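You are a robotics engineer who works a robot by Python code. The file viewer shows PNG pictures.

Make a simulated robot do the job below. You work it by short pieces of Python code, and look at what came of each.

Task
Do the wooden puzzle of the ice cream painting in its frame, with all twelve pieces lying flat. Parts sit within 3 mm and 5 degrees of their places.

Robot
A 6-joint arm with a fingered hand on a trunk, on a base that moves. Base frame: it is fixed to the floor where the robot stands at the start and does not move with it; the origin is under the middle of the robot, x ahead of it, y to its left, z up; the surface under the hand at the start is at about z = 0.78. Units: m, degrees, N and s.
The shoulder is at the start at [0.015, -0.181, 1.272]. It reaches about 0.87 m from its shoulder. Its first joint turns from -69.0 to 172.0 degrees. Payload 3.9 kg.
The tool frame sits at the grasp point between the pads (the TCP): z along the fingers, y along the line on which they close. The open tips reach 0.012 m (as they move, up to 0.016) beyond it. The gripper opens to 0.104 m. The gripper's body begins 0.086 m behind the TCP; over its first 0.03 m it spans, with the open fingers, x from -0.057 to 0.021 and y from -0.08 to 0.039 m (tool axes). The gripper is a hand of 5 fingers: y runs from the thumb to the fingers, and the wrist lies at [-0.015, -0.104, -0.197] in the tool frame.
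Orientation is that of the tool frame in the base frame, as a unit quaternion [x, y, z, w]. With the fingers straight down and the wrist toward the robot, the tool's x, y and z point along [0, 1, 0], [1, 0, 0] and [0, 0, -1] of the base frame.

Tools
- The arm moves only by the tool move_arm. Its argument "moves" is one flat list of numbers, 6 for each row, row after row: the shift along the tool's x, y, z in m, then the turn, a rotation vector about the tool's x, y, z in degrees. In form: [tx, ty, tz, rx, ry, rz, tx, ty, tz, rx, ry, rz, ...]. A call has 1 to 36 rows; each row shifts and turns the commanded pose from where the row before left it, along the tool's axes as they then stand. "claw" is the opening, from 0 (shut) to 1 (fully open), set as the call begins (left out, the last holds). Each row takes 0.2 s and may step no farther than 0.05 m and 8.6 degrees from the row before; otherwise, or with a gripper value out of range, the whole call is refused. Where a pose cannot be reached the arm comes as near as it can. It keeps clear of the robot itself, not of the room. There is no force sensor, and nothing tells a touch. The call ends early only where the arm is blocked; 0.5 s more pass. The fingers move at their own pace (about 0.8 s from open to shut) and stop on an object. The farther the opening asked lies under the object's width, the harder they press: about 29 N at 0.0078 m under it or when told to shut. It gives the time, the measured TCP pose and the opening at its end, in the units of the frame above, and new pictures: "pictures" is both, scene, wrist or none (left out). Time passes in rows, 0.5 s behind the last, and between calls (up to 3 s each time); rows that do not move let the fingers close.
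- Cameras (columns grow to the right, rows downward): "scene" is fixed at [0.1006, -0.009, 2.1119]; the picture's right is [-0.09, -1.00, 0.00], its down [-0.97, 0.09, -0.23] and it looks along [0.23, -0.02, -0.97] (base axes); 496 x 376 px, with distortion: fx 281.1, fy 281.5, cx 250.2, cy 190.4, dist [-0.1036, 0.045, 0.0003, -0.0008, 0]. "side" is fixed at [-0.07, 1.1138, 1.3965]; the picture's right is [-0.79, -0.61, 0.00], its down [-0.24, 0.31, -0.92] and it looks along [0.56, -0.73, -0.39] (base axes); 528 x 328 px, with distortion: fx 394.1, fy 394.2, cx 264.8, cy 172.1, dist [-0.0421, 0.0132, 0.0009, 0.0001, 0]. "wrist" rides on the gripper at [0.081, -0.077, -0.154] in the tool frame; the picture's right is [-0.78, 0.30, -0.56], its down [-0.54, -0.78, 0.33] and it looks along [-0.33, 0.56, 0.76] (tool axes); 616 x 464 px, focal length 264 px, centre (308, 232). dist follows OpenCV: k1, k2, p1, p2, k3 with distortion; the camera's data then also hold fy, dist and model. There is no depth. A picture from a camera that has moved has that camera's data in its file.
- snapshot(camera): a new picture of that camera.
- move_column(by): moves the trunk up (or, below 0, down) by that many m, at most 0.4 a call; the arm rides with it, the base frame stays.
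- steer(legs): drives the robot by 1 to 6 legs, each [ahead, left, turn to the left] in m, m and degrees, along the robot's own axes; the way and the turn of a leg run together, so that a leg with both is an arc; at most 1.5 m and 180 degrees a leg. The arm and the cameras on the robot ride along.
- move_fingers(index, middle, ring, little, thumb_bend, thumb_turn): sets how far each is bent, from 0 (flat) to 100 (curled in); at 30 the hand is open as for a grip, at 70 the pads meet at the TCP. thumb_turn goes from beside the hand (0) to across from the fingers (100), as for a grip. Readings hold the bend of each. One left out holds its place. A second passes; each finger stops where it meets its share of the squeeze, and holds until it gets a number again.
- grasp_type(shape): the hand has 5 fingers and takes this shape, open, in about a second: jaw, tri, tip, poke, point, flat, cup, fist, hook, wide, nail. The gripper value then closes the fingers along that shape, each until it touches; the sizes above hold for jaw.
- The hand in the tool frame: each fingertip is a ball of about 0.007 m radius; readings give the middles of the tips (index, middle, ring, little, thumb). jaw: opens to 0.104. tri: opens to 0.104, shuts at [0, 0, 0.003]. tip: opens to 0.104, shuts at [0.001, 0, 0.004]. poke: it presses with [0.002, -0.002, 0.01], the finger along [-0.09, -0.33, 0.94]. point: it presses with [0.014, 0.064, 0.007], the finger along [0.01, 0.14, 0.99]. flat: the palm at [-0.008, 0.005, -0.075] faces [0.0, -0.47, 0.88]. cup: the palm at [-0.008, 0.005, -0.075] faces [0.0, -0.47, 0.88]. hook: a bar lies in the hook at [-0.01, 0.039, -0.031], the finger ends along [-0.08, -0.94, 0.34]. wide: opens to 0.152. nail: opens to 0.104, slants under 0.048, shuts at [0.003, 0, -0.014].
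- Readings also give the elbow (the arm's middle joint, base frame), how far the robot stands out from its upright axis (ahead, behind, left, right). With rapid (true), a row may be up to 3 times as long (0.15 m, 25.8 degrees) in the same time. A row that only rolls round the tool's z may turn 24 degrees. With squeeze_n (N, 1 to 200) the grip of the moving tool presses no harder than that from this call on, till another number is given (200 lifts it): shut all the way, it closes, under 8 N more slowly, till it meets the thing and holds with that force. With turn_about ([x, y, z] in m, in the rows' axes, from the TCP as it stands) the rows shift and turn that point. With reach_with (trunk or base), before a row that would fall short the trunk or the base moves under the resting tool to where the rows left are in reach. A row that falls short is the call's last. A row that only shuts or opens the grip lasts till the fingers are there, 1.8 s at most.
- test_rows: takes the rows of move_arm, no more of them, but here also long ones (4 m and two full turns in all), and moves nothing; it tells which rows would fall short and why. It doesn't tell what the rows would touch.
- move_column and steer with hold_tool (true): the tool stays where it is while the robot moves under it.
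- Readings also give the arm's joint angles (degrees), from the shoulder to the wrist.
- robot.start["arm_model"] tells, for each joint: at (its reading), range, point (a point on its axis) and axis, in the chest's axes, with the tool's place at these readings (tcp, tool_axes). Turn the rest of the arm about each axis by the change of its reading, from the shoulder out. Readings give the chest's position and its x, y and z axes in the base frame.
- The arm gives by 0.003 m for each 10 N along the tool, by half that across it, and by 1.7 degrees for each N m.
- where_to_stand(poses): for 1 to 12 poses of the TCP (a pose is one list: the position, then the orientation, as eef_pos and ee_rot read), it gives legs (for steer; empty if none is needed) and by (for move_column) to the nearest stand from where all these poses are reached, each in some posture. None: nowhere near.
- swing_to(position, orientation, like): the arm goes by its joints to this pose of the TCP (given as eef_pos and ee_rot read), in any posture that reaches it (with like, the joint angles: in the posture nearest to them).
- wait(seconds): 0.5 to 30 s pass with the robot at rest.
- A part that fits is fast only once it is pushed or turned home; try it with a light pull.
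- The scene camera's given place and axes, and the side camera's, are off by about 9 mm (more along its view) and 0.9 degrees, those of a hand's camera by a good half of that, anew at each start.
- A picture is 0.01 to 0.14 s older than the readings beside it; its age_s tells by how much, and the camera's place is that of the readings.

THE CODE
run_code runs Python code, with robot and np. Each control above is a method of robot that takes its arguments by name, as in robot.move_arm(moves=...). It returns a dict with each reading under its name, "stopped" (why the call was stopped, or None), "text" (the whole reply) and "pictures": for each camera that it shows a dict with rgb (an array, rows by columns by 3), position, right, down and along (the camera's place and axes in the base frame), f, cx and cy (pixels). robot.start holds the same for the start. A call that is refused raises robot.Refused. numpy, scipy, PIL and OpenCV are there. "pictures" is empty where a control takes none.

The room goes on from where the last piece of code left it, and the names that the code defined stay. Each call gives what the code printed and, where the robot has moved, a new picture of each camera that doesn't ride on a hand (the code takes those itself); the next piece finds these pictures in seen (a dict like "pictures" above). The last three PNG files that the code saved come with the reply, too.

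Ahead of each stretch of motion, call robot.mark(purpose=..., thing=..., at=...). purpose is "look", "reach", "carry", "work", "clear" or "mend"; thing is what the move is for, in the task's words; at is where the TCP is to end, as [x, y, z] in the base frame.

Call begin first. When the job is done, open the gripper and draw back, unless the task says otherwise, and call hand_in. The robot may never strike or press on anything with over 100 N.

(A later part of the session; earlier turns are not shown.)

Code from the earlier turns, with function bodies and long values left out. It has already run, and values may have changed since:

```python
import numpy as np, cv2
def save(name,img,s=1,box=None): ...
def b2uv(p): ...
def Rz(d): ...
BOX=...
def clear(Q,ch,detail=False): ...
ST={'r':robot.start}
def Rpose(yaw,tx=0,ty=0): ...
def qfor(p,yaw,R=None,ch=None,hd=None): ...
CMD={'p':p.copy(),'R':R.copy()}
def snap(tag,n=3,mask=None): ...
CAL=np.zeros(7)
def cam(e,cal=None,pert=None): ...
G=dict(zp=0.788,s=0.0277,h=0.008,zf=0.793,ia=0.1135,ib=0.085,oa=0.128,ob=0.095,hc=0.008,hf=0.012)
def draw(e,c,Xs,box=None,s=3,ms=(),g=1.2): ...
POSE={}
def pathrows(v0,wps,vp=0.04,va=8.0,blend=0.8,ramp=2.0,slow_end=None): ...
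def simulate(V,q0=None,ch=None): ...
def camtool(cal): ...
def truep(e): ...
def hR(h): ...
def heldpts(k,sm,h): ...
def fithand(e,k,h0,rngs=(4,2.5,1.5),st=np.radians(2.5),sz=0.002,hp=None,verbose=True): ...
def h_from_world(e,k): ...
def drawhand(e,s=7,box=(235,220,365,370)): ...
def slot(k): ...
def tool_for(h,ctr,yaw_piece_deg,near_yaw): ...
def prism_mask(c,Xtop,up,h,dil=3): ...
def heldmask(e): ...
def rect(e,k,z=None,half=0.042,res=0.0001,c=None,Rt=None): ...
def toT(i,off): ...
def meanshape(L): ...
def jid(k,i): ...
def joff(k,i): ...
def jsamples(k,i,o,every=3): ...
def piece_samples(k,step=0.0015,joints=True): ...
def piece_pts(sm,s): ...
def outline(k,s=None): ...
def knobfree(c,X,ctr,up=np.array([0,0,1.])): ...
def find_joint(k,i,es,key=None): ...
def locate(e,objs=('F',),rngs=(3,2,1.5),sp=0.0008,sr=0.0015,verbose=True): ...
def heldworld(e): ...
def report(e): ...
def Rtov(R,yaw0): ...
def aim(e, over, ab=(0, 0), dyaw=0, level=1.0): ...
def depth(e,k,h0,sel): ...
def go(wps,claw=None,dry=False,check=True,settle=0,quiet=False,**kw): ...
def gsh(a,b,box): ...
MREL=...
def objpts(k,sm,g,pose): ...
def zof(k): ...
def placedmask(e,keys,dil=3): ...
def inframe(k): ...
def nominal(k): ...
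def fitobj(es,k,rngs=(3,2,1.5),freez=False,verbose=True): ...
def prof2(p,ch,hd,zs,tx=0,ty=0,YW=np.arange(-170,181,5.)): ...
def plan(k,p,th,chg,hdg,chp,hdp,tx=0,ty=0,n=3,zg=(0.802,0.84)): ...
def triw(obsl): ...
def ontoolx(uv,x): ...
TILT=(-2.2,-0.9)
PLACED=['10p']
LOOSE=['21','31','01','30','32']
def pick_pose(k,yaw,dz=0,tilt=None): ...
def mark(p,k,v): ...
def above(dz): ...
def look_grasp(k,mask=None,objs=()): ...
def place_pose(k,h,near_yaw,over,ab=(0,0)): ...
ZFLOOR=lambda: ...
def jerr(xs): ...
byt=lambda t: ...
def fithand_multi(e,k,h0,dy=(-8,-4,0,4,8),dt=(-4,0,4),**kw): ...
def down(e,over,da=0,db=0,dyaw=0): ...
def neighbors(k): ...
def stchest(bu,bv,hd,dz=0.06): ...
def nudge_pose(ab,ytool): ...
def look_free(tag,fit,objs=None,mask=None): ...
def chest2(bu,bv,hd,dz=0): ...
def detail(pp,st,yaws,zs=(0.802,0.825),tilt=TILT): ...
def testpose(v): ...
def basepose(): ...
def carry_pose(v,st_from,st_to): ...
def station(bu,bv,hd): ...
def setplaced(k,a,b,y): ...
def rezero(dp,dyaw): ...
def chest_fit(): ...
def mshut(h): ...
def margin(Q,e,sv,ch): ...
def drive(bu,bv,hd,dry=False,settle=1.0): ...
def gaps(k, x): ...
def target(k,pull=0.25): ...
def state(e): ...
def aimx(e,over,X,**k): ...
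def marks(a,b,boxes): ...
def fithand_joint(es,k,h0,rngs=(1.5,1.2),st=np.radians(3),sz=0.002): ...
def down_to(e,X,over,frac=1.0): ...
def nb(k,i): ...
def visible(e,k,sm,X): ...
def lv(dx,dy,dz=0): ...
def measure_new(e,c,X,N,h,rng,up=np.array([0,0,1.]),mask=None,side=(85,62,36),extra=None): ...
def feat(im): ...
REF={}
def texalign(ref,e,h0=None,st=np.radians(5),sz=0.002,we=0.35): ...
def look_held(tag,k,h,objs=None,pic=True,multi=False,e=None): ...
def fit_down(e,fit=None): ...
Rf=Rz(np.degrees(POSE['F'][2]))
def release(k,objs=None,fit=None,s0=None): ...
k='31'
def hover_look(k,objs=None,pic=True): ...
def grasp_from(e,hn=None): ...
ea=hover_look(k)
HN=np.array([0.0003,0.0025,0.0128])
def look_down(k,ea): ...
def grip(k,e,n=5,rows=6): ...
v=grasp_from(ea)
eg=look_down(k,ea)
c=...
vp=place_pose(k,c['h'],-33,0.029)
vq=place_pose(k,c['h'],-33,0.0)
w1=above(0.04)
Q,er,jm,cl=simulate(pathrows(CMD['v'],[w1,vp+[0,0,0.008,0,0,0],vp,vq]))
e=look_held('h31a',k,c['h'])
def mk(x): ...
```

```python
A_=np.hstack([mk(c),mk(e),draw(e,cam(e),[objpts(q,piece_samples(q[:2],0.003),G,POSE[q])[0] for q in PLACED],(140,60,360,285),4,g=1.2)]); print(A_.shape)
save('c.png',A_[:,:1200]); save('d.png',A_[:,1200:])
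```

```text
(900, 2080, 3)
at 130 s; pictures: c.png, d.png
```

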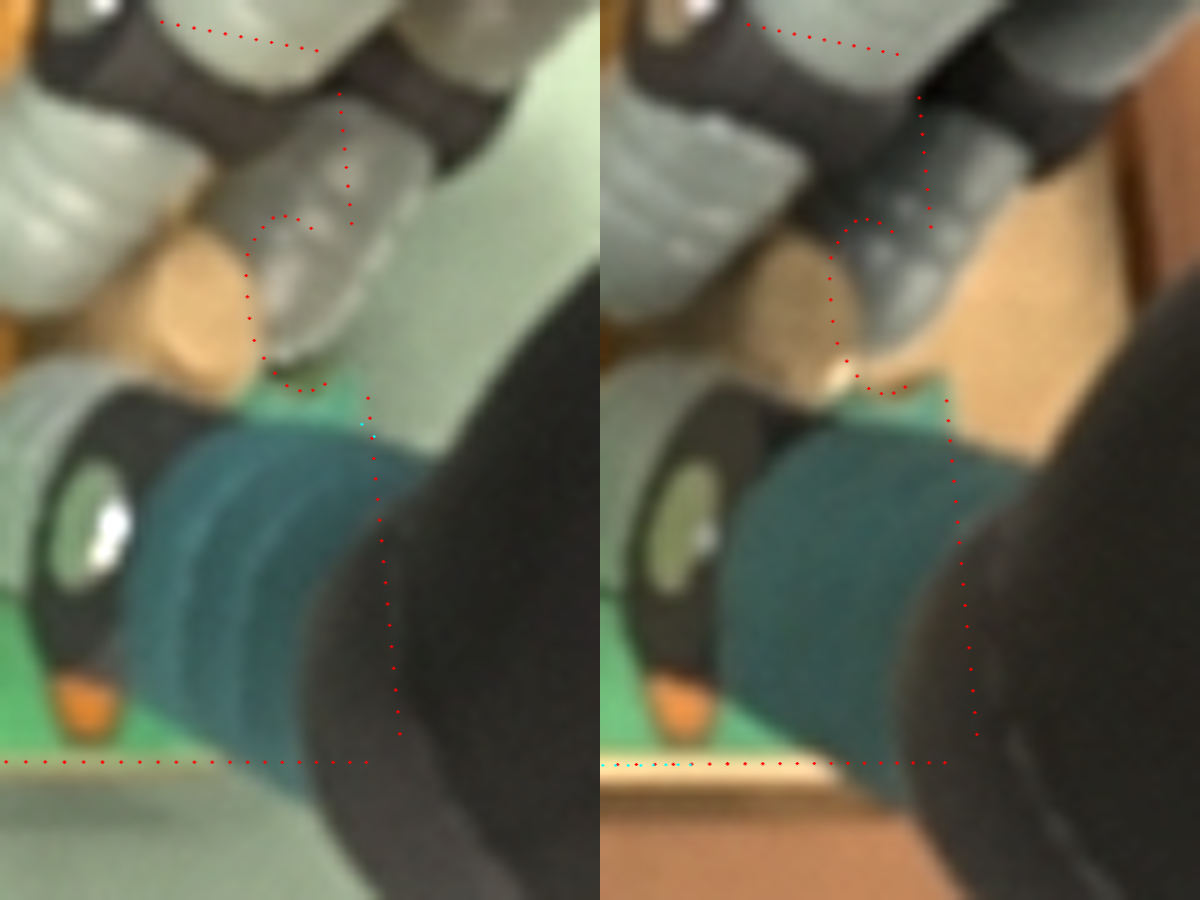

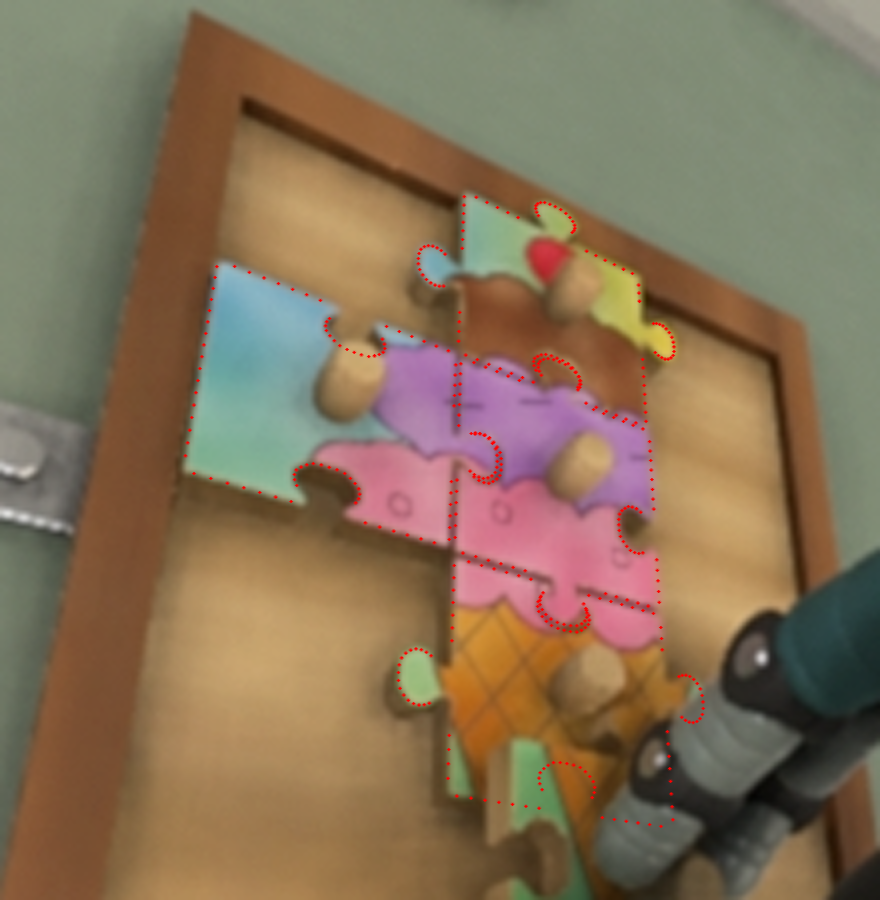

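```python
setplaced('10p',-0.1,0.3,0.15); setplaced('01p',0.05,0.5,0.2); setplaced('11p',-0.2,-0.3,0.3); setplaced('21p',-1.2,-0.83,0.45)
X1=np.array([-1.1,-0.95,0.3])
v1=aimx(e,0.017,X1,level=0.85); v2=aimx(e,0.0103,X1,level=0.85)
go([v1,v2],settle=3,vp=0.012,va=4,quiet=True)
e=look_held('h31b',k,e['h'])
```

```text
inhand [-1.86  4.97 13.31] [23.01  0.77  1.26] +- [0.15 0.18 0.4 ] [0.26 0.54 0.49] n [21 59 26  1] med 0.06
tex    [-1.72  4.88 13.36] [22.93  1.11  1.76] +- [0.21 0.28 0.57] [0.38 0.76 0.68] 1775 cost 64.3
locate n 366 med 0.11 pert [0.18 0.83 1.16] [ 0.05  0.03 -0.02] +- [0.04 0.04 0.16] true-cmd [ 2.36 -1.27  2.19]
STATE [-0.89 -0.83 -0.2 ] over 10.14 tilt [-0.17  1.04]
  w 0.0046 [[8.9, 8.9, 3.6], [-8.4, 13.7, 3.8], [0.3, -7.3, 2.8]]
at 132 s; pictures: scene, side, b.png
```

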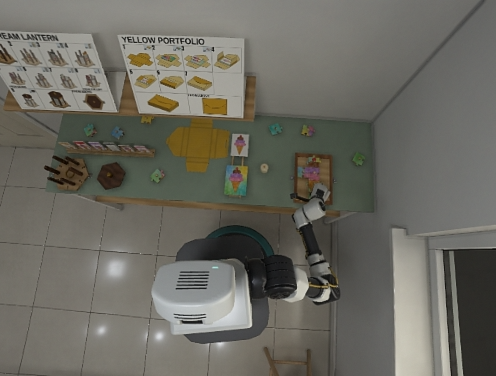

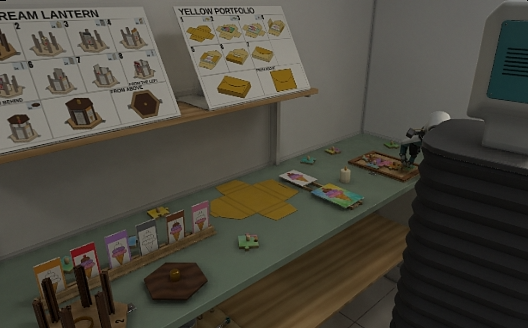

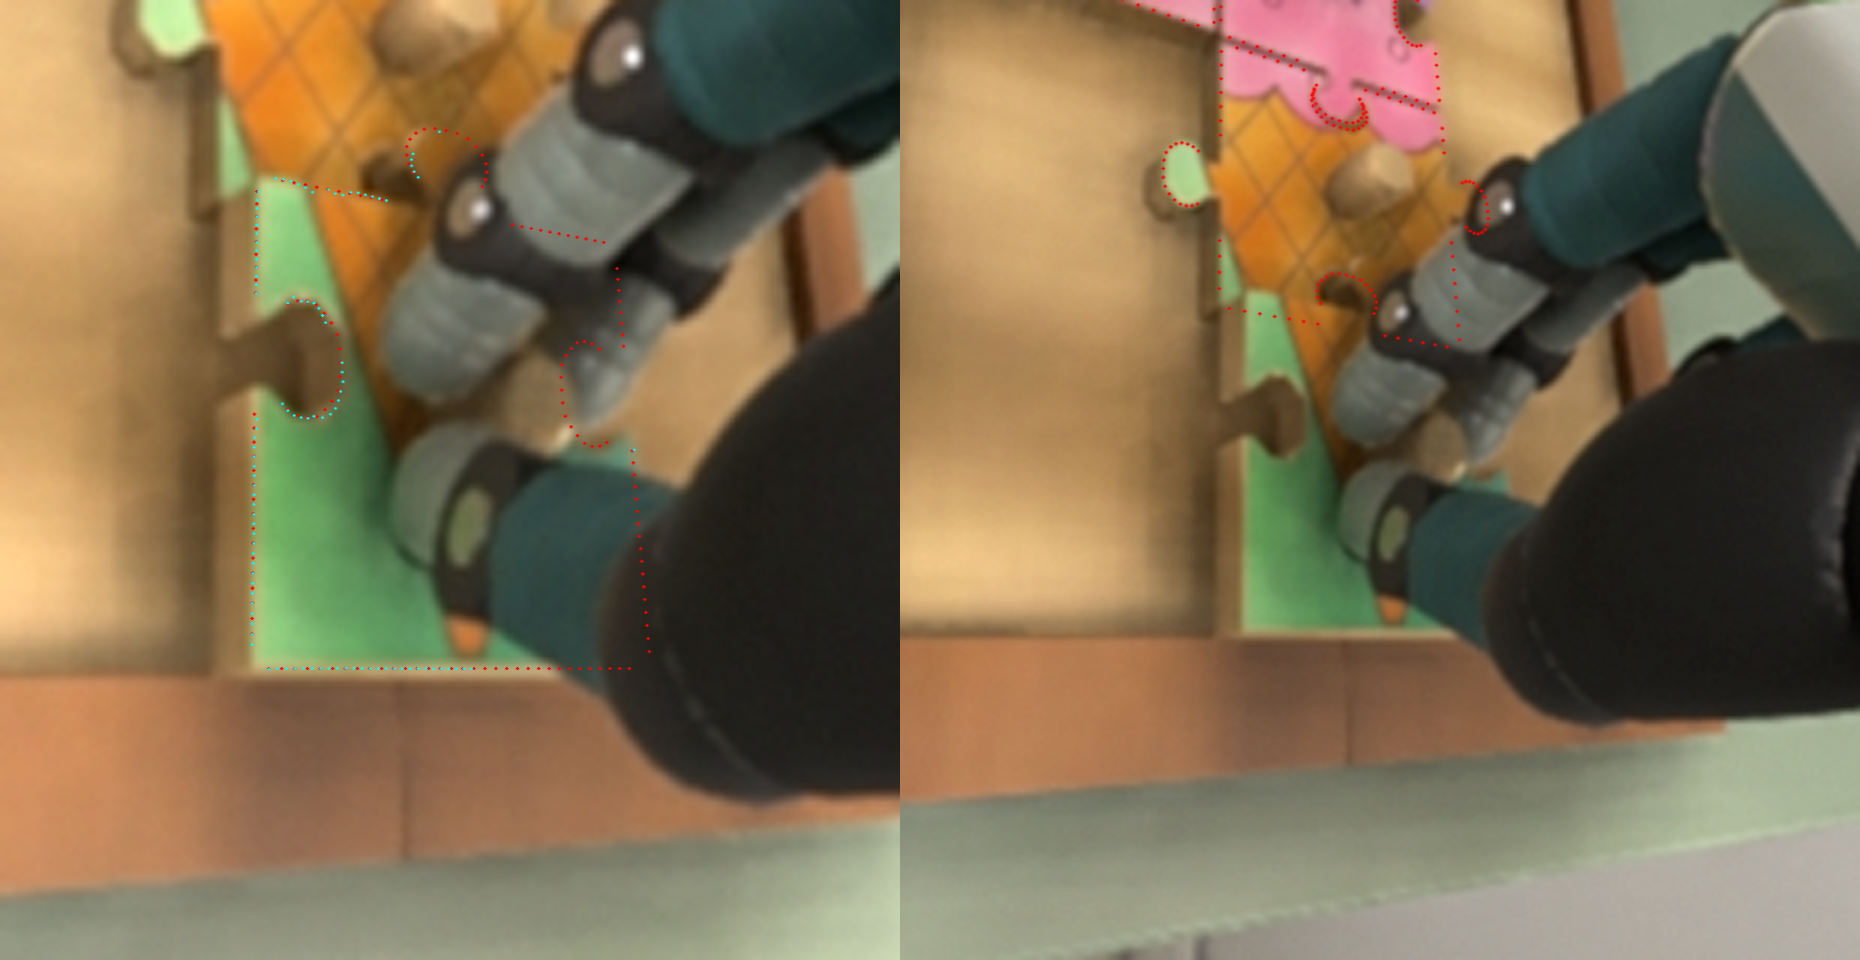

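```python
v=down_to(e,X1,0.0059,0.8)
go([v],settle=3,vp=0.003,ramp=1.0,quiet=True)
e=look_held('h31c',k,e['h'])
```

```text
inhand [-1.58  4.87 13.46] [23.31  0.72  2.46] +- [0.17 0.2  0.6 ] [0.31 1.02 0.54] n [20 60 26  0] med 0.1
tex    [-1.59  4.86 13.69] [23.16  1.34  2.48] +- [0.22 0.3  0.62] [0.42 0.89 0.69] 1795 cost 65.3
locate n 362 med 0.10 pert [ 0.61  0.46 -0.32] [ 0.06  0.17 -0.11] +- [0.04 0.04 0.15] true-cmd [ 2.03 -1.21  1.71]
STATE [-1.42 -0.72  0.05] over 5.08 tilt [0.38 0.53]
  w 0.0033 [[8.9, 8.9, 3.6], [-8.4, 13.7, 3.8], [0.3, -7.3, 2.8]]
at 133 s; pictures: scene, side, b.png
```

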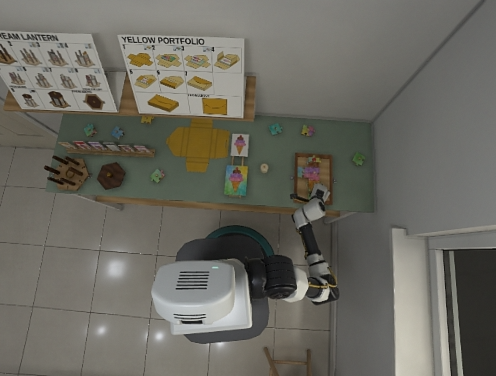

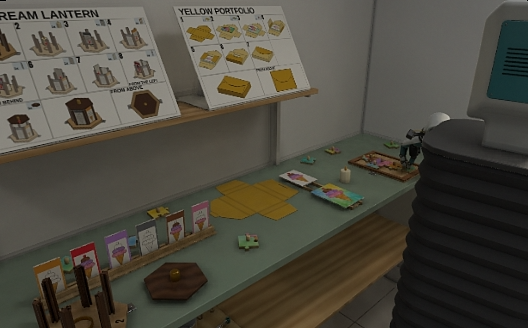

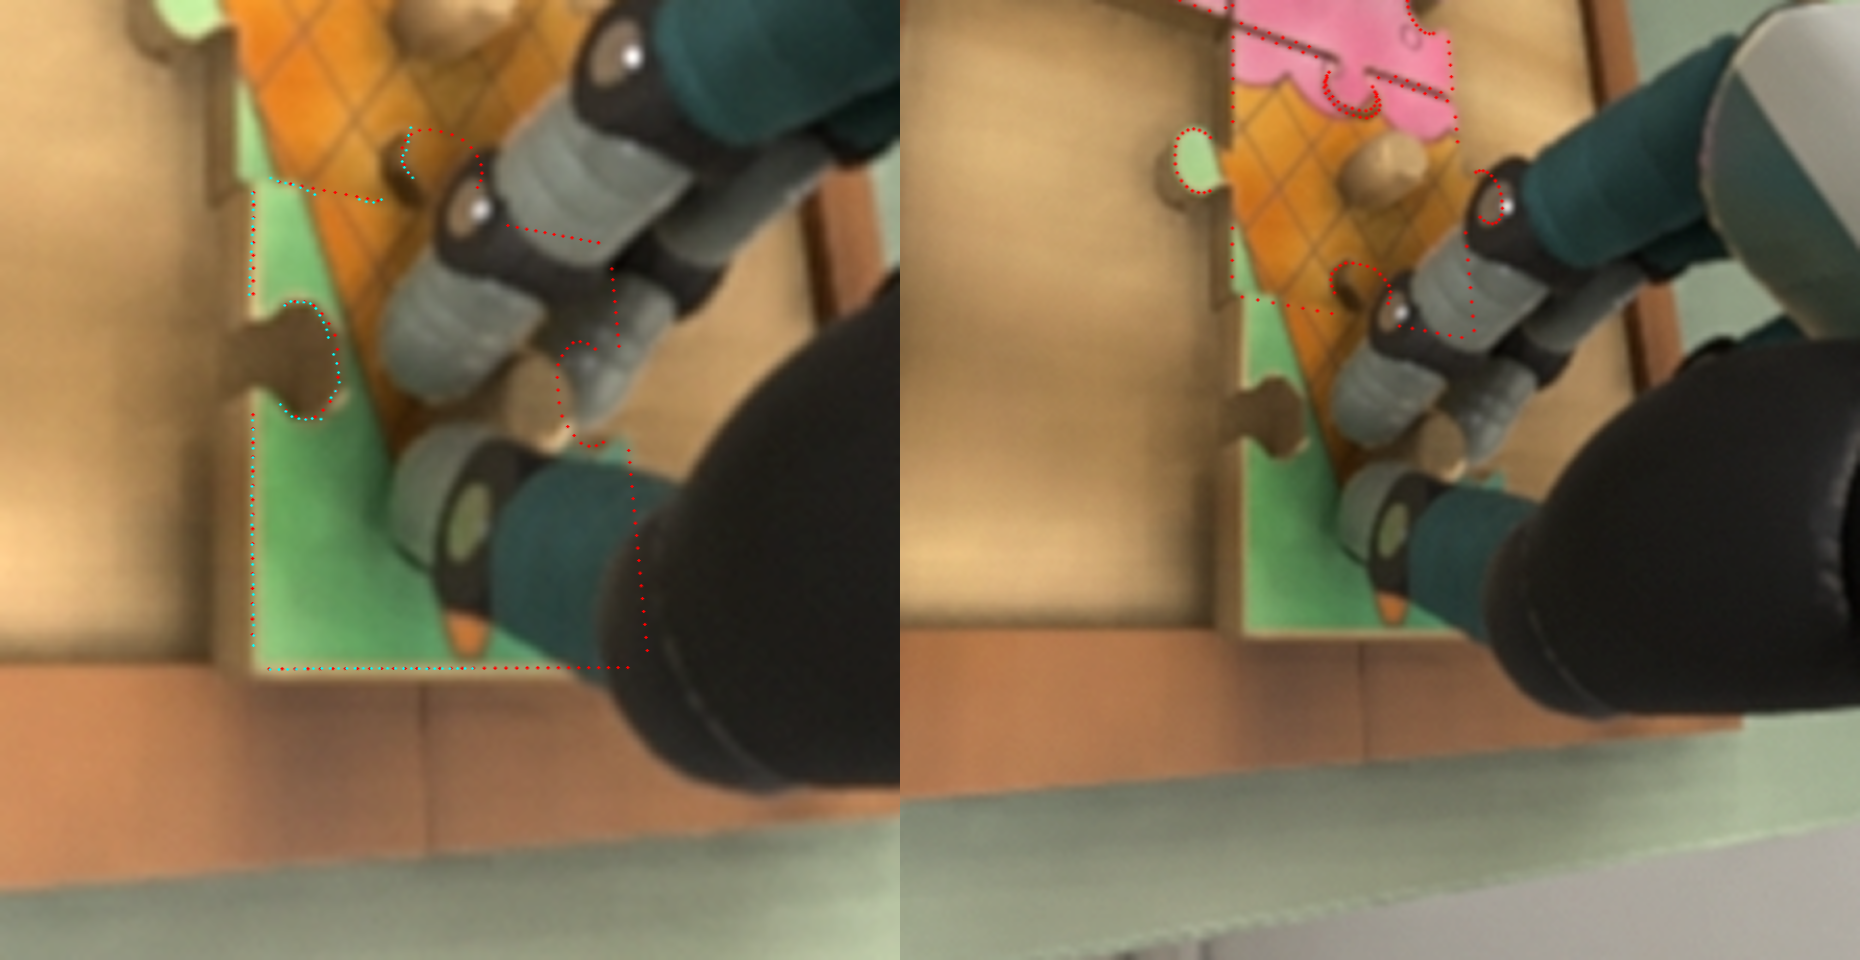

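```python
v=down_to(e,np.array([0.55,0.6,0.0]),0.0056)
go([v],settle=3,vp=0.002,ramp=1.0,quiet=True)
e=look_held('h31d',k,e['h'])
def see(e,qs):
    keep={q:POSE[q].copy() for q in PLACED}; out={}
    for q in qs:
        try: fitobj([e],q,rngs=(2.5,1.5,1.2)); out[q]=inframe(q)
        except Exception as ex: print(q,'not seen')
    POSE.update(keep); return out
o=see(e,['21p','11p','10p'])
```

```text
inhand [-1.9   5.06 13.6 ] [23.42  0.74 -0.13] +- [0.14 0.17 0.39] [0.27 0.6  0.5 ] n [24 62 27  1] med 0.09
tex    [-1.72  4.93 13.68] [23.2   1.38  0.73] +- [0.21 0.27 0.55] [0.39 0.81 0.71] 1775 cost 64.0
locate n 362 med 0.11 pert [-0.26 -1.27  1.23] [-0.04  0.15 -0.13] +- [0.04 0.04 0.15] true-cmd [ 1.53 -1.28  2.03]
STATE [0.29 0.2  0.1 ] over 5.93 tilt [-1.23  1.18]
  w 0.0026 [[8.5, 7.9, 3.9], [-8.4, 13.7, 3.8], [0.3, -7.3, 2.8]]
21p [-0.6  -0.32 -0.22] dz -0.00 +- [0.13 0.07 0.2  0.  ] n 66 med 0.11
11p [-0.29 -0.45  0.43] dz -0.00 +- [0.15 0.07 0.23 0.  ] n 63 med 0.11
10p [0.11 0.14 0.25] dz 0.00 +- [0.03 0.03 0.09 0.  ] n 153 med 0.06
at 134 s; pictures: scene, side, b.png
```

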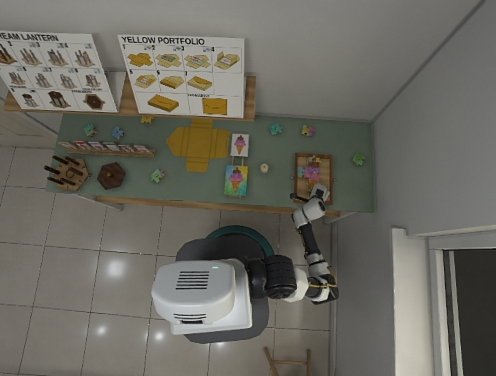

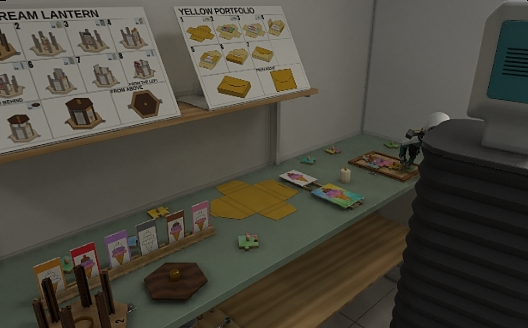

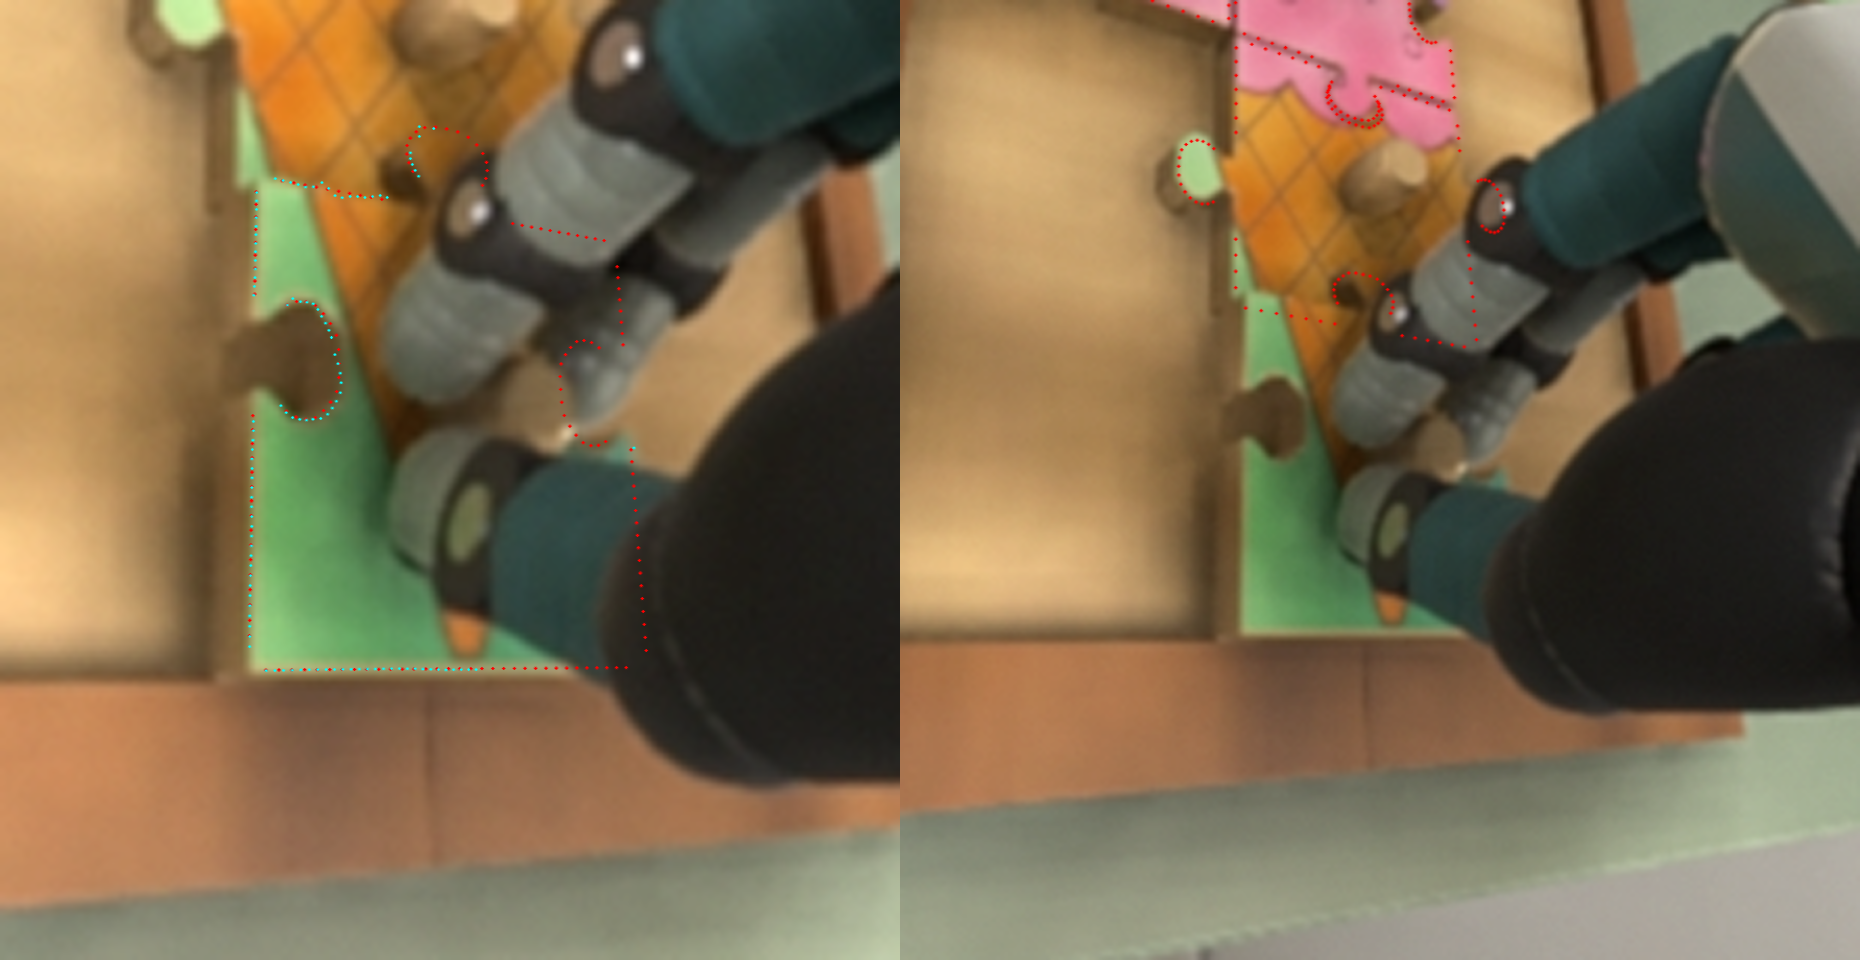

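```python
setplaced('21p',*o['21p'])
v=down_to(e,np.array([0.75,0.3,0.0]),-0.0001)
vm=v.copy(); vm[2]=CMD['v'][2]-0.0007
go([vm,v],settle=3,vp=0.003,ramp=1.0,blend=0.2,quiet=True)
e=look_held('h31e',k,e['h']); o=fit_down(e,['21p'])
```

```text
inhand [-1.39  4.68 14.63] [23.86  4.18  2.26] +- [0.19 0.22 0.53] [0.32 0.95 0.55] n [16 63 25  0] med 0.12
tex    [-1.38  4.62 13.24] [23.72  1.97  1.2 ] +- [0.24 0.33 0.63] [0.44 0.91 0.79] 1801 cost 70.7
locate n 363 med 0.10 pert [ 0.62 -0.51  0.61] [ 0.08  0.19 -0.07] +- [0.04 0.04 0.15] true-cmd [ 1.58 -1.2   2.23]
STATE [0.6  0.94 0.61] over 0.52 tilt [-1.03  0.46]
  w 0.0026 [[8.5, 7.9, 3.9], [-8.4, 13.7, 3.8], [0.3, -7.3, 2.8]]
31p [0.18 0.85 0.09] dz 0.00 +- [0.07 0.05 0.16 0.  ] n 91 med 0.08
21p [-0.33  0.05 -0.63] dz -0.00 +- [0.12 0.06 0.18 0.  ] n 67 med 0.10
at 136 s; pictures: scene, side, b.png
```

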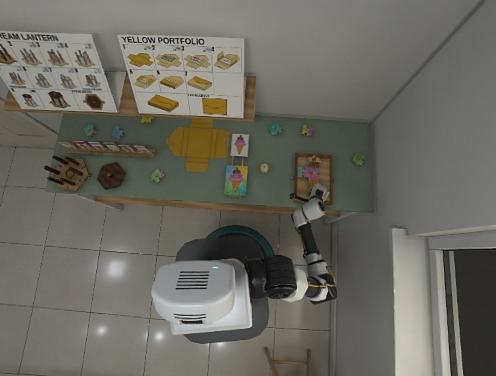

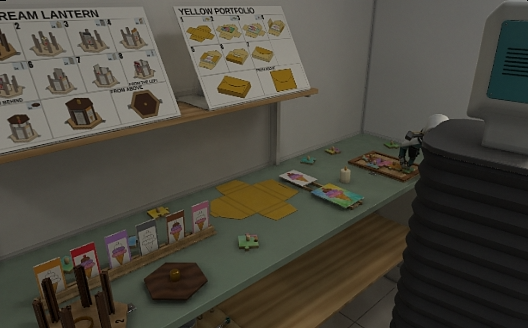

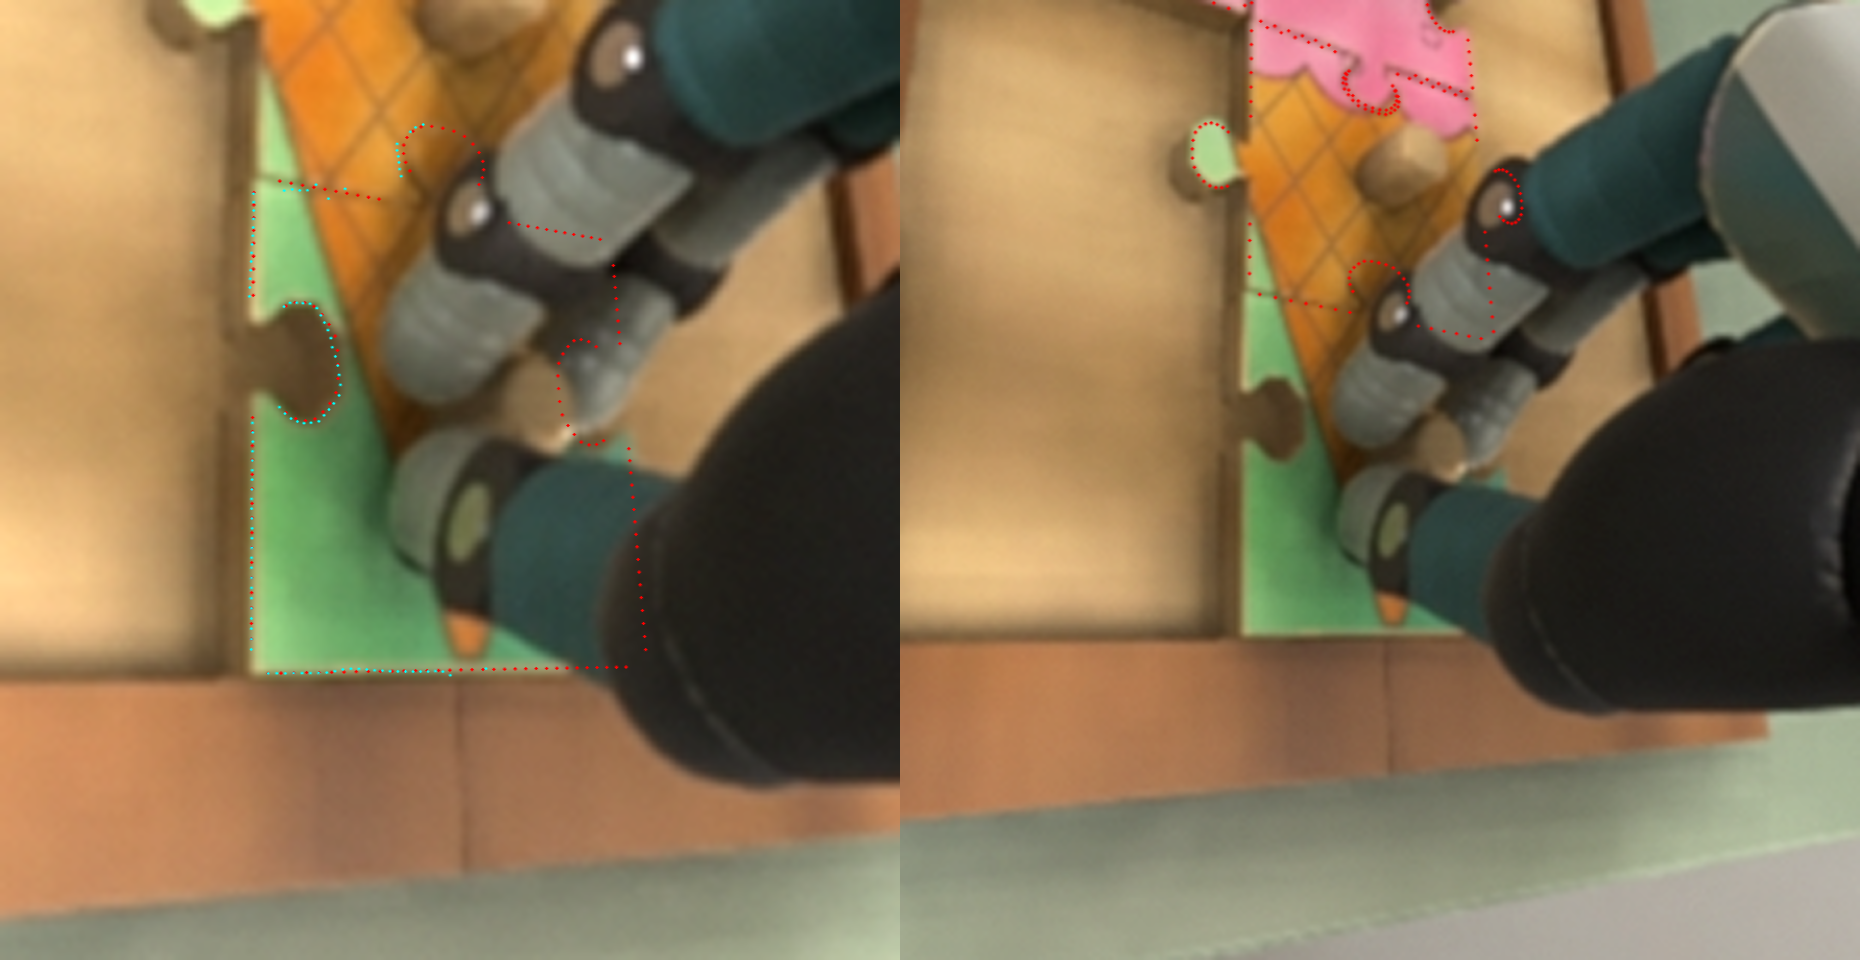

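```python
setplaced('21p',*o['21p'])
v=CMD['v']+np.r_[Rf@np.array([0.0,-0.0007,-0.0004]),0,0,0]
go([v],settle=1,ramp=0.5,quiet=True)
e=look_held('h31f',k,e['h'],pic=False); o=fit_down(e,['21p'])
if abs(o['31p'][1])<0.55:
    eo=release(k,fit=['21p','11p','10p','01p'],s0=o['31p'])
```

```text
inhand [-0.71  3.5  13.82] [23.03  6.25  4.33] +- [0.16 0.15 0.46] [0.22 0.78 0.37] n [22 63 31  0] med 0.12
tex    [-0.87  3.51 11.9 ] [22.9   2.54  2.76] +- [0.2  0.24 0.53] [0.32 0.82 0.57] 1809 cost 68.7
locate n 364 med 0.11 pert [-0.18 -0.86  1.02] [-0.07  0.19 -0.04] +- [0.04 0.04 0.15] true-cmd [ 2.13 -1.43  2.48]
STATE [ 0.15  1.24 -0.22] over 1.64 tilt [ 0.2 -0.7]
  w 0.0026 [[8.5, 7.9, 3.9], [-8.4, 13.7, 3.8], [0.3, -7.3, 2.8]]
31p [ 0.41  0.06 -0.12] dz 0.00 +- [0.06 0.05 0.15 0.  ] n 92 med 0.11
21p [ 0.23 -0.07  0.13] dz -0.00 +- [0.11 0.05 0.15 0.  ] n 68 med 0.10
locate n 362 med 0.11 pert [-0.27 -0.8   1.05] [-0.07  0.17 -0.05] +- [0.04 0.04 0.14] true-cmd [ 1.96 -1.36  2.3 ]
31p [ 0.03  0.04 -0.19] dz 0.00 +- [0.07 0.04 0.14 0.  ] n 92 med 0.07
21p [ 0.18 -0.05  0.18] dz -0.00 +- [0.11 0.05 0.15 0.  ] n 69 med 0.08
11p [-0.15 -0.43  0.19] dz -0.00 +- [0.13 0.06 0.22 0.  ] n 63 med 0.07
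10p [0.12 0.17 0.26] dz 0.00 +- [0.03 0.03 0.08 0.  ] n 152 med 0.06
01p [0.34 0.44 0.3 ] dz 0.00 +- [0.08 0.06 0.13 0.  ] n 150 med 0.21
at 138 s; pictures: scene, side, b.png
```

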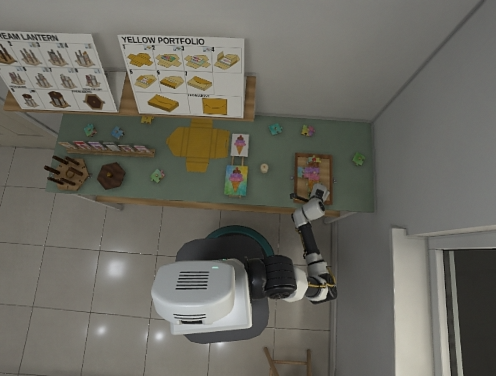

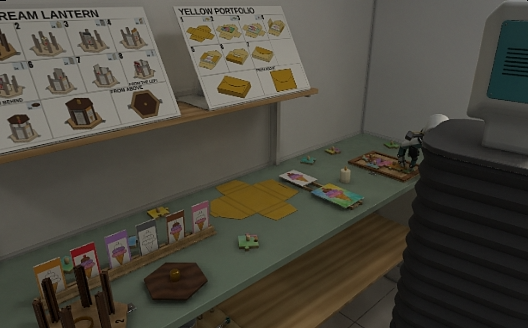

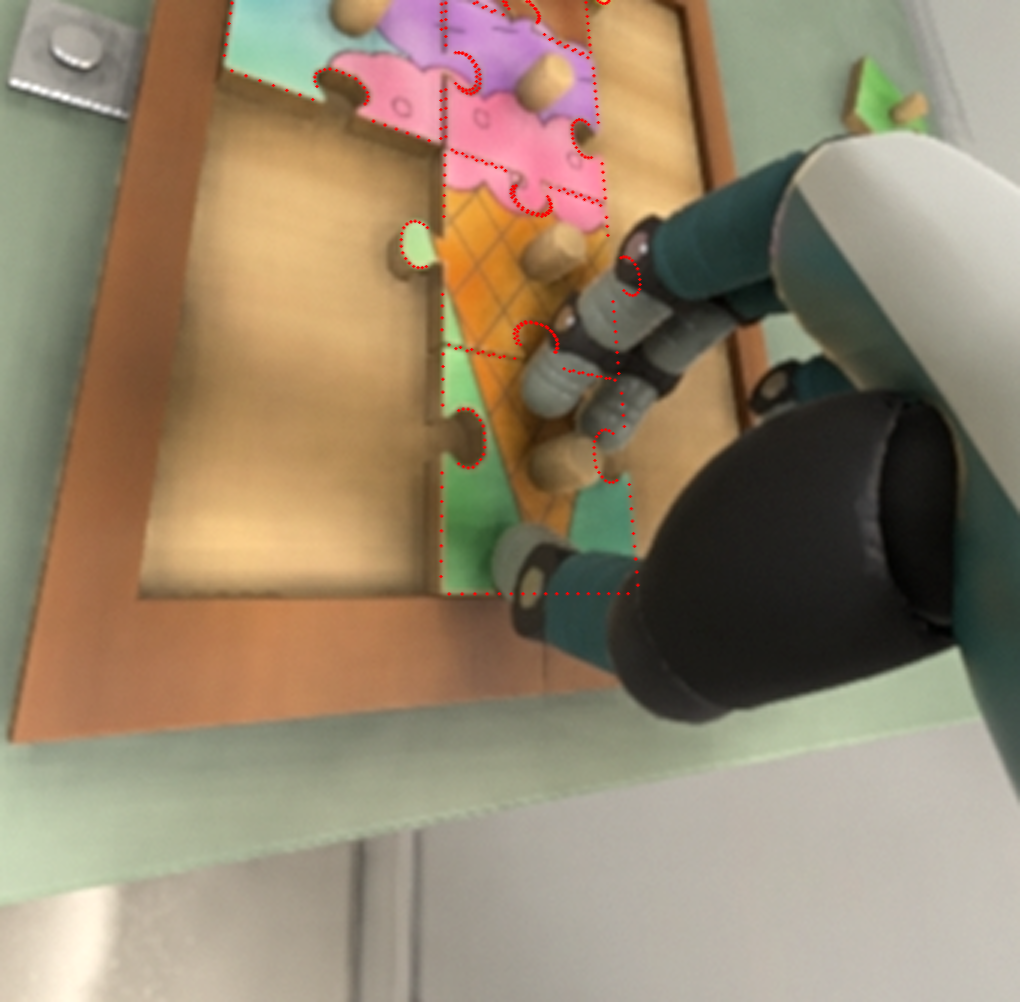

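```python
for q,x in {'21p':(0.18,-0.05,0.18),'11p':(-0.15,-0.4,0.2),'10p':(0.05,0.2,0.2),'01p':(0.2,0.45,0.25)}.items(): setplaced(q,*x)
k='20'
for sp in [(0.05,0.02,0),(0.04,0.0,0),(0.05,-0.03,10)]:
    print('place',sp)
    for sg in [(0.02,0.55,0),(0.04,0.6,0),(0.02,0.65,0),(0.0,0.6,0),(0.0,0.5,0)]:
        r=plan(k,POSE[k],np.degrees(POSE[k][2]),chest2(*sg),sg[2],chest2(*sp),sp[2],*TILT,n=2)
        print('  ',sg,r[:1])
    print('  30:',plan('30',POSE['30'],np.degrees(POSE['30'][2]),chest2(*sp),sp[2],chest2(*sp),sp[2],*TILT,n=2))
```

```text
place (0.05, 0.02, 0)
   (0.02, 0.55, 0) []
   (0.04, 0.6, 0) [(0.97, 70, 106, 0.97, 1.04, [0.0, 8.0, 0.0, 101.0, 44.0, -85.0, -67.0], [10.0, 27.0, 0.0, 83.0, 65.0, -104.0, -102.0])]
   (0.02, 0.65, 0) [(2.1, 45, 81, 2.1, 2.76, [-6.0, 14.0, 0.0, 105.0, 40.0, -69.0, -45.0], [0.0, 33.0, 0.0, 93.0, 72.0, -84.0, -80.0])]
   (0.0, 0.6, 0) [(0.99, 70, 106, 0.99, 1.04, [7.0, 8.0, 0.0, 93.0, 44.0, -85.0, -68.0], [10.0, 27.0, 0.0, 83.0, 65.0, -104.0, -102.0])]
   (0.0, 0.5, 0) []
  30: [(0.84, -85, 33, 0.84, 2.11, [33.0, 27.0, 0.0, 29.0, -19.0, -54.0, 81.0], [-28.0, 36.0, 0.0, 116.0, 48.0, -47.0, -28.0]), (0.79, -80, 38, 0.79, 2.04, [30.0, 28.0, 0.0, 34.0, -16.0, -53.0, 76.0], [-27.0, 38.0, 0.0, 115.0, 54.0, -48.0, -34.0])]
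place (0.04, 0.0, 0)
   (0.02, 0.55, 0) []
   (0.04, 0.6, 0) [(0.88, 70, 106, 0.97, 0.88, [0.0, 8.0, 0.0, 101.0, 44.0, -85.0, -67.0], [13.0, 24.0, 0.0, 82.0, 62.0, -105.0, -102.0])]
   (0.02, 0.65, 0) [(2.1, 45, 81, 2.1, 2.93, [-6.0, 14.0, 0.0, 105.0, 40.0, -69.0, -45.0], [2.0, 30.0, 0.0, 92.0, 68.0, -86.0, -79.0])]
   (0.0, 0.6, 0) [(0.9, 65, 101, 0.9, 1.36, [5.0, 8.0, 0.0, 95.0, 42.0, -82.0, -64.0], [11.0, 25.0, 0.0, 84.0, 64.0, -101.0, -97.0])]
   (0.0, 0.5, 0) []
  30: [(0.84, -85, 33, 0.84, 2.23, [35.0, 25.0, 0.0, 29.0, -21.0, -55.0, 83.0], [-24.0, 31.0, 0.0, 115.0, 45.0, -52.0, -29.0]), (0.79, -80, 38, 0.79, 2.19, [31.0, 26.0, 0.0, 34.0, -18.0, -54.0, 78.0], [-23.0, 32.0, 0.0, 114.0, 50.0, -53.0, -35.0])]
place (0.05, -0.03, 10)
   (0.02, 0.55, 0) []
   (0.04, 0.6, 0) [(1.05, 80, 116, 1.05, 1.67, [3.0, 8.0, 0.0, 98.0, 47.0, -91.0, -75.0], [1.0, 33.0, 0.0, 91.0, 72.0, -100.0, -100.0])]
   (0.02, 0.65, 0) [(2.2, 75, 111, 2.2, 2.25, [4.0, 17.0, 0.0, 95.0, 54.0, -86.0, -72.0], [-1.0, 35.0, 0.0, 93.0, 74.0, -96.0, -96.0])]
   (0.0, 0.6, 0) [(1.04, 80, 116, 1.04, 1.67, [11.0, 8.0, 0.0, 89.0, 47.0, -90.0, -77.0], [1.0, 33.0, 0.0, 91.0, 72.0, -100.0, -100.0])]
   (0.0, 0.5, 0) []
  30: [(1.06, -100, 18, 1.06, 1.78, [21.0, 32.0, 0.0, 45.0, -10.0, -75.0, 99.0], [-38.0, 26.0, 0.0, 121.0, 16.0, -41.0, 5.0]), (1.05, -105, 13, 1.05, 2.13, [24.0, 31.0, 0.0, 40.0, -11.0, -76.0, 102.0], [-38.0, 23.0, 0.0, 120.0, 11.0, -42.0, 10.0])]
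at 138 s; pictures: none, as the robot has not moved
```

```python
print({a:np.round(b,3).tolist() for a,b in BOX.items()})
SG=(0.02,0.65,0); SP=(0.05,-0.03,10)
def drive_check(v,st_from,st_to,n=30):
    # v: tool pose while standing at st_from (bu,bv,hd)
    q,er,sv=qfor(v[:3],v[3],Rpose(*v[3:]),chest2(*st_from),st_from[2]); pa,ha=station(*st_from); pb,hb=station(*st_to); th=hb-ha
    d=Rz(-ha-th/2)@(pb-pa)/np.sinc(np.radians(th)/2/np.pi); c0=chest2(*st_from); worst={}
    for s in np.linspace(0,1,n):
        ps=pa+Rz(ha+th*s/2)@d*s*np.sinc(np.radians(th*s)/2/np.pi); ch=(ps+Rz(th*s)@(c0[0]-pa),Rz(th*s)@c0[1])
        for kk,x in clear(q[None],ch,True).items(): worst[kk]=min(worst.get(kk,9),float(x[0]))
    print('q',q.round(0),'er %.4f'%er,{kk:round(x,3) for kk,x in worst.items() if x<0.06})
def curst(): p,h=basepose(); u=b2uv(p); return (u[0],u[1],h)
print(curst())
vg=pick_pose(k,50)
for z in (0.86,0.875,0.89):
    vt=vg.copy(); vt[2]=z
    v0=carry_pose(vt,station(*SG),station(*curst())); print(z,b2uv(v0[:3]).round(3)); drive_check(v0,curst(),SG); drive_check(vt,SG,SP)
detail(b2uv(np.r_[POSE[k][:2],0]),SG,[45,50,55])
detail(b2uv(slot(k)),SP,[81,86,91])
detail(b2uv(np.r_[POSE['30'][:2],0]),SP,[-105,-100,-95,-90])
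```

```text
{'backwall': [[0.801, -2.0, 0.0], [2.0, 3.0, 3.0]], 'rightwall': [[-2.0, -2.0, 0.0], [2.0, -0.59, 3.0]], 'sill': [[-1.0, -1.0, 1.0], [0.235, -0.53, 1.08]], 'casing': [[-1.0, -1.0, 1.0], [0.235, -0.572, 2.0]], 'shelf': [[0.598, 0.02, 1.098], [0.81, 1.4, 1.5]], 'bracket': [[0.63, 0.02, 1.06], [0.81, 0.07, 1.1]], 'post': [[0.775, 0.02, 0.78], [0.81, 0.07, 1.1]], 'cards': [[0.55, 0.543, 0.78], [0.572, 1.005, 0.888]], 'rack': [[0.535, 0.53, 0.78], [0.585, 1.02, 0.803]], 'candle': [[0.488, -0.052, 0.78], [0.526, -0.014, 0.83]], 'lantern': [[0.35, 0.86, 0.78], [0.52, 1.04, 0.91]], 'lid': [[0.41, 0.71, 0.78], [0.45, 0.75, 0.83]], 'easel': [[0.36, 0.04, 0.78], [0.69, 0.16, 0.8]], 'flame': [[0.503, -0.037, 0.78], [0.511, -0.028, 0.845]], 'backL': [[0.792, 0.3, 0.0], [2.0, 3.0, 3.0]]}
(np.float64(-0.0012947377061874599), np.float64(0.10779361601816768), -0.3)
0.86 [ 0.414 -0.047  0.86 ]
q [ -5.  19.   0. 114.  45. -77. -41.] er 0.0000 {'candle': 0.036, 'easel': 0.046, 'flame': 0.043}
q [ -5.  19.   0. 114.  45. -77. -41.] er 0.0000 {'candle': 0.018, 'easel': 0.046, 'flame': 0.003}
0.875 [ 0.414 -0.047  0.875]
q [ -5.  20.   0. 116.  45. -79. -39.] er 0.0000 {'candle': 0.047, 'flame': 0.049}
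q [ -5.  20.   0. 116.  45. -79. -39.] er 0.0000 {'candle': 0.033, 'flame': 0.018}
0.89 [ 0.414 -0.047  0.89 ]
q [ -5.  21.   0. 119.  46. -80. -37.] er 0.0000 {'candle': 0.059, 'flame': 0.058}
q [ -5.  21.   0. 119.  46. -80. -37.] er 0.0000 {'candle': 0.048, 'flame': 0.033}
   45 [ -6.  15.   0. 109.  40. -72. -42.] sv 0.085  | z0.802 self 0.033 | z0.825 self 0.039
   50 [ -5.  16.   0. 108.  44. -74. -46.] sv 0.085  | z0.802 self 0.039 | z0.825 self 0.046
   55 [ -3.  17.   0. 106.  47. -76. -51.] sv 0.086  | z0.802 self 0.044 | z0.825 
   81 [-15.  45.   0. 105.  79. -68. -69.] sv 0.073  | z0.802 sill 0.043 | z0.825 sill 0.031
   86 [-12.  44.   0. 104.  79. -73. -73.] sv 0.074  | z0.802 sill 0.049 | z0.825 sill 0.038
   91 [-10.  43.   0. 102.  80. -78. -78.] sv 0.075  | z0.802  | z0.825 sill 0.043
   -105 [ 22.  33.   0.  48.  -8. -81. 101.] sv 0.057  | z0.802 rightwall 0.026 | z0.825 rightwall 0.026
   -100 [ 18.  34.   0.  52.  -7. -80.  98.] sv 0.063  | z0.802 rightwall 0.027 | z0.825 rightwall 0.027
   -95 [ 15.  34.   0.  56.  -6. -78.  95.] sv 0.068  | z0.802 rightwall 0.025 | z0.825 rightwall 0.025
   -90 [ 12.  35.   0.  59.  -5. -76.  92.] sv 0.072  | z0.802 rightwall 0.023 | z0.825 rightwall 0.023
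at 138 s; pictures: none, as the robot has not moved
```

```python
vg=pick_pose(k,60); vt=vg.copy(); vt[2]=0.885
v0=carry_pose(vt,station(*SG),station(*curst())); drive_check(v0,curst(),SG)
mark('reach',k,vg)
w1=above(0.045)
Q,er,jm,cl=simulate(pathrows(CMD['v'],[w1,v0])); print(cl)
assert min(v[0] for kk,v in cl.items() if kk!='self')>0.02
go([w1,v0],quiet=True)
drive(*SG)
vh=vg+[0,0,0.028,0,0,0]
print(CMD['v']-vh)
```

```text
q [ -2.  22.   0. 115.  53. -84. -47.] er 0.0000 {'candle': 0.056, 'flame': 0.056}
{'candle': (0.054, 12), 'flame': (0.056, 13)}
t 141.5 stop None p [0.4009, -0.1187, 0.8857] uv [ 0.4151 -0.0502  0.8857] yaw 60.0 z [ 0.034  0.02  -0.999] w 0.0233 q [-1.5, 23.2, 0.0, 114.8, 53.2, -83.8, -46.5] trunk [-0.432, 0.026] base [0.0167, 0.1065, -0.3]
  meas-cmd mm [ 0.4 -3.3  0.7] deg [-0.32 -0.08  0.28]
leg [0.11  0.531] 0.3 {'candle': 0.058, 'flame': 0.057}
t 144.8 stop None p [0.5148, 0.4187, 0.8846] uv [0.4378 0.4987 0.8846] yaw 59.5 z [ 0.033  0.024 -0.999] w 0.0233 q [-1.5, 23.4, 0.0, 114.7, 53.3, -83.6, -46.4] trunk [-0.432, 0.026] base [0.1305, 0.6486, -0.4]
  base uv [0.0205 0.6613 0.    ]
[ 0.00076413  0.00422116  0.05816079 -0.70909936  0.          0.        ]
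at 145 s; pictures: scene, side
```

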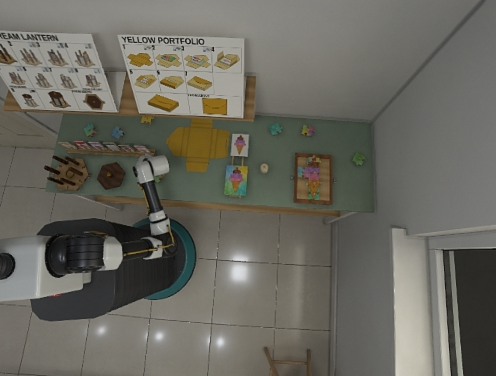

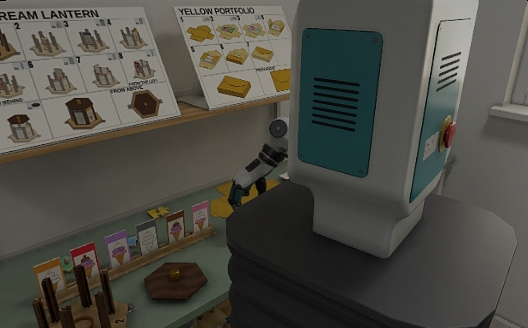

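```python
e0=hover_look(k); OFF=np.array([0.0015,-0.0022,0.0015])
save('c.png',e0['im'].clip(0,255).astype(np.uint8),2)
vh=grasp_from(e0)+[0,0,0.024,0,0,0]; print(vh-vg)
go([vh],settle=2,vp=0.03,quiet=True)
ea=hover_look(k)
```

```text
inhand [-0.76 -2.24 95.55] [-105.29    0.84    2.76] +- [0.11 0.09 0.32] [0.09 0.25 0.19] n [59 50 59 63] med 0.09
moved from expected [-0.2  0.7 -0.4] -0.1
[ 0.00216339  0.00153422  0.02732628 -0.70909936  0.          0.        ]
inhand [ 0.48  0.31 37.  ] [-105.19    0.94    2.23] +- [0.11 0.12 0.29] [0.09 0.19 0.18] n [15 46 59 63] med 0.1
moved from expected [-1.5  1.3 -0.9] -0.1
at 146 s; pictures: scene, side, c.png, b.png
```

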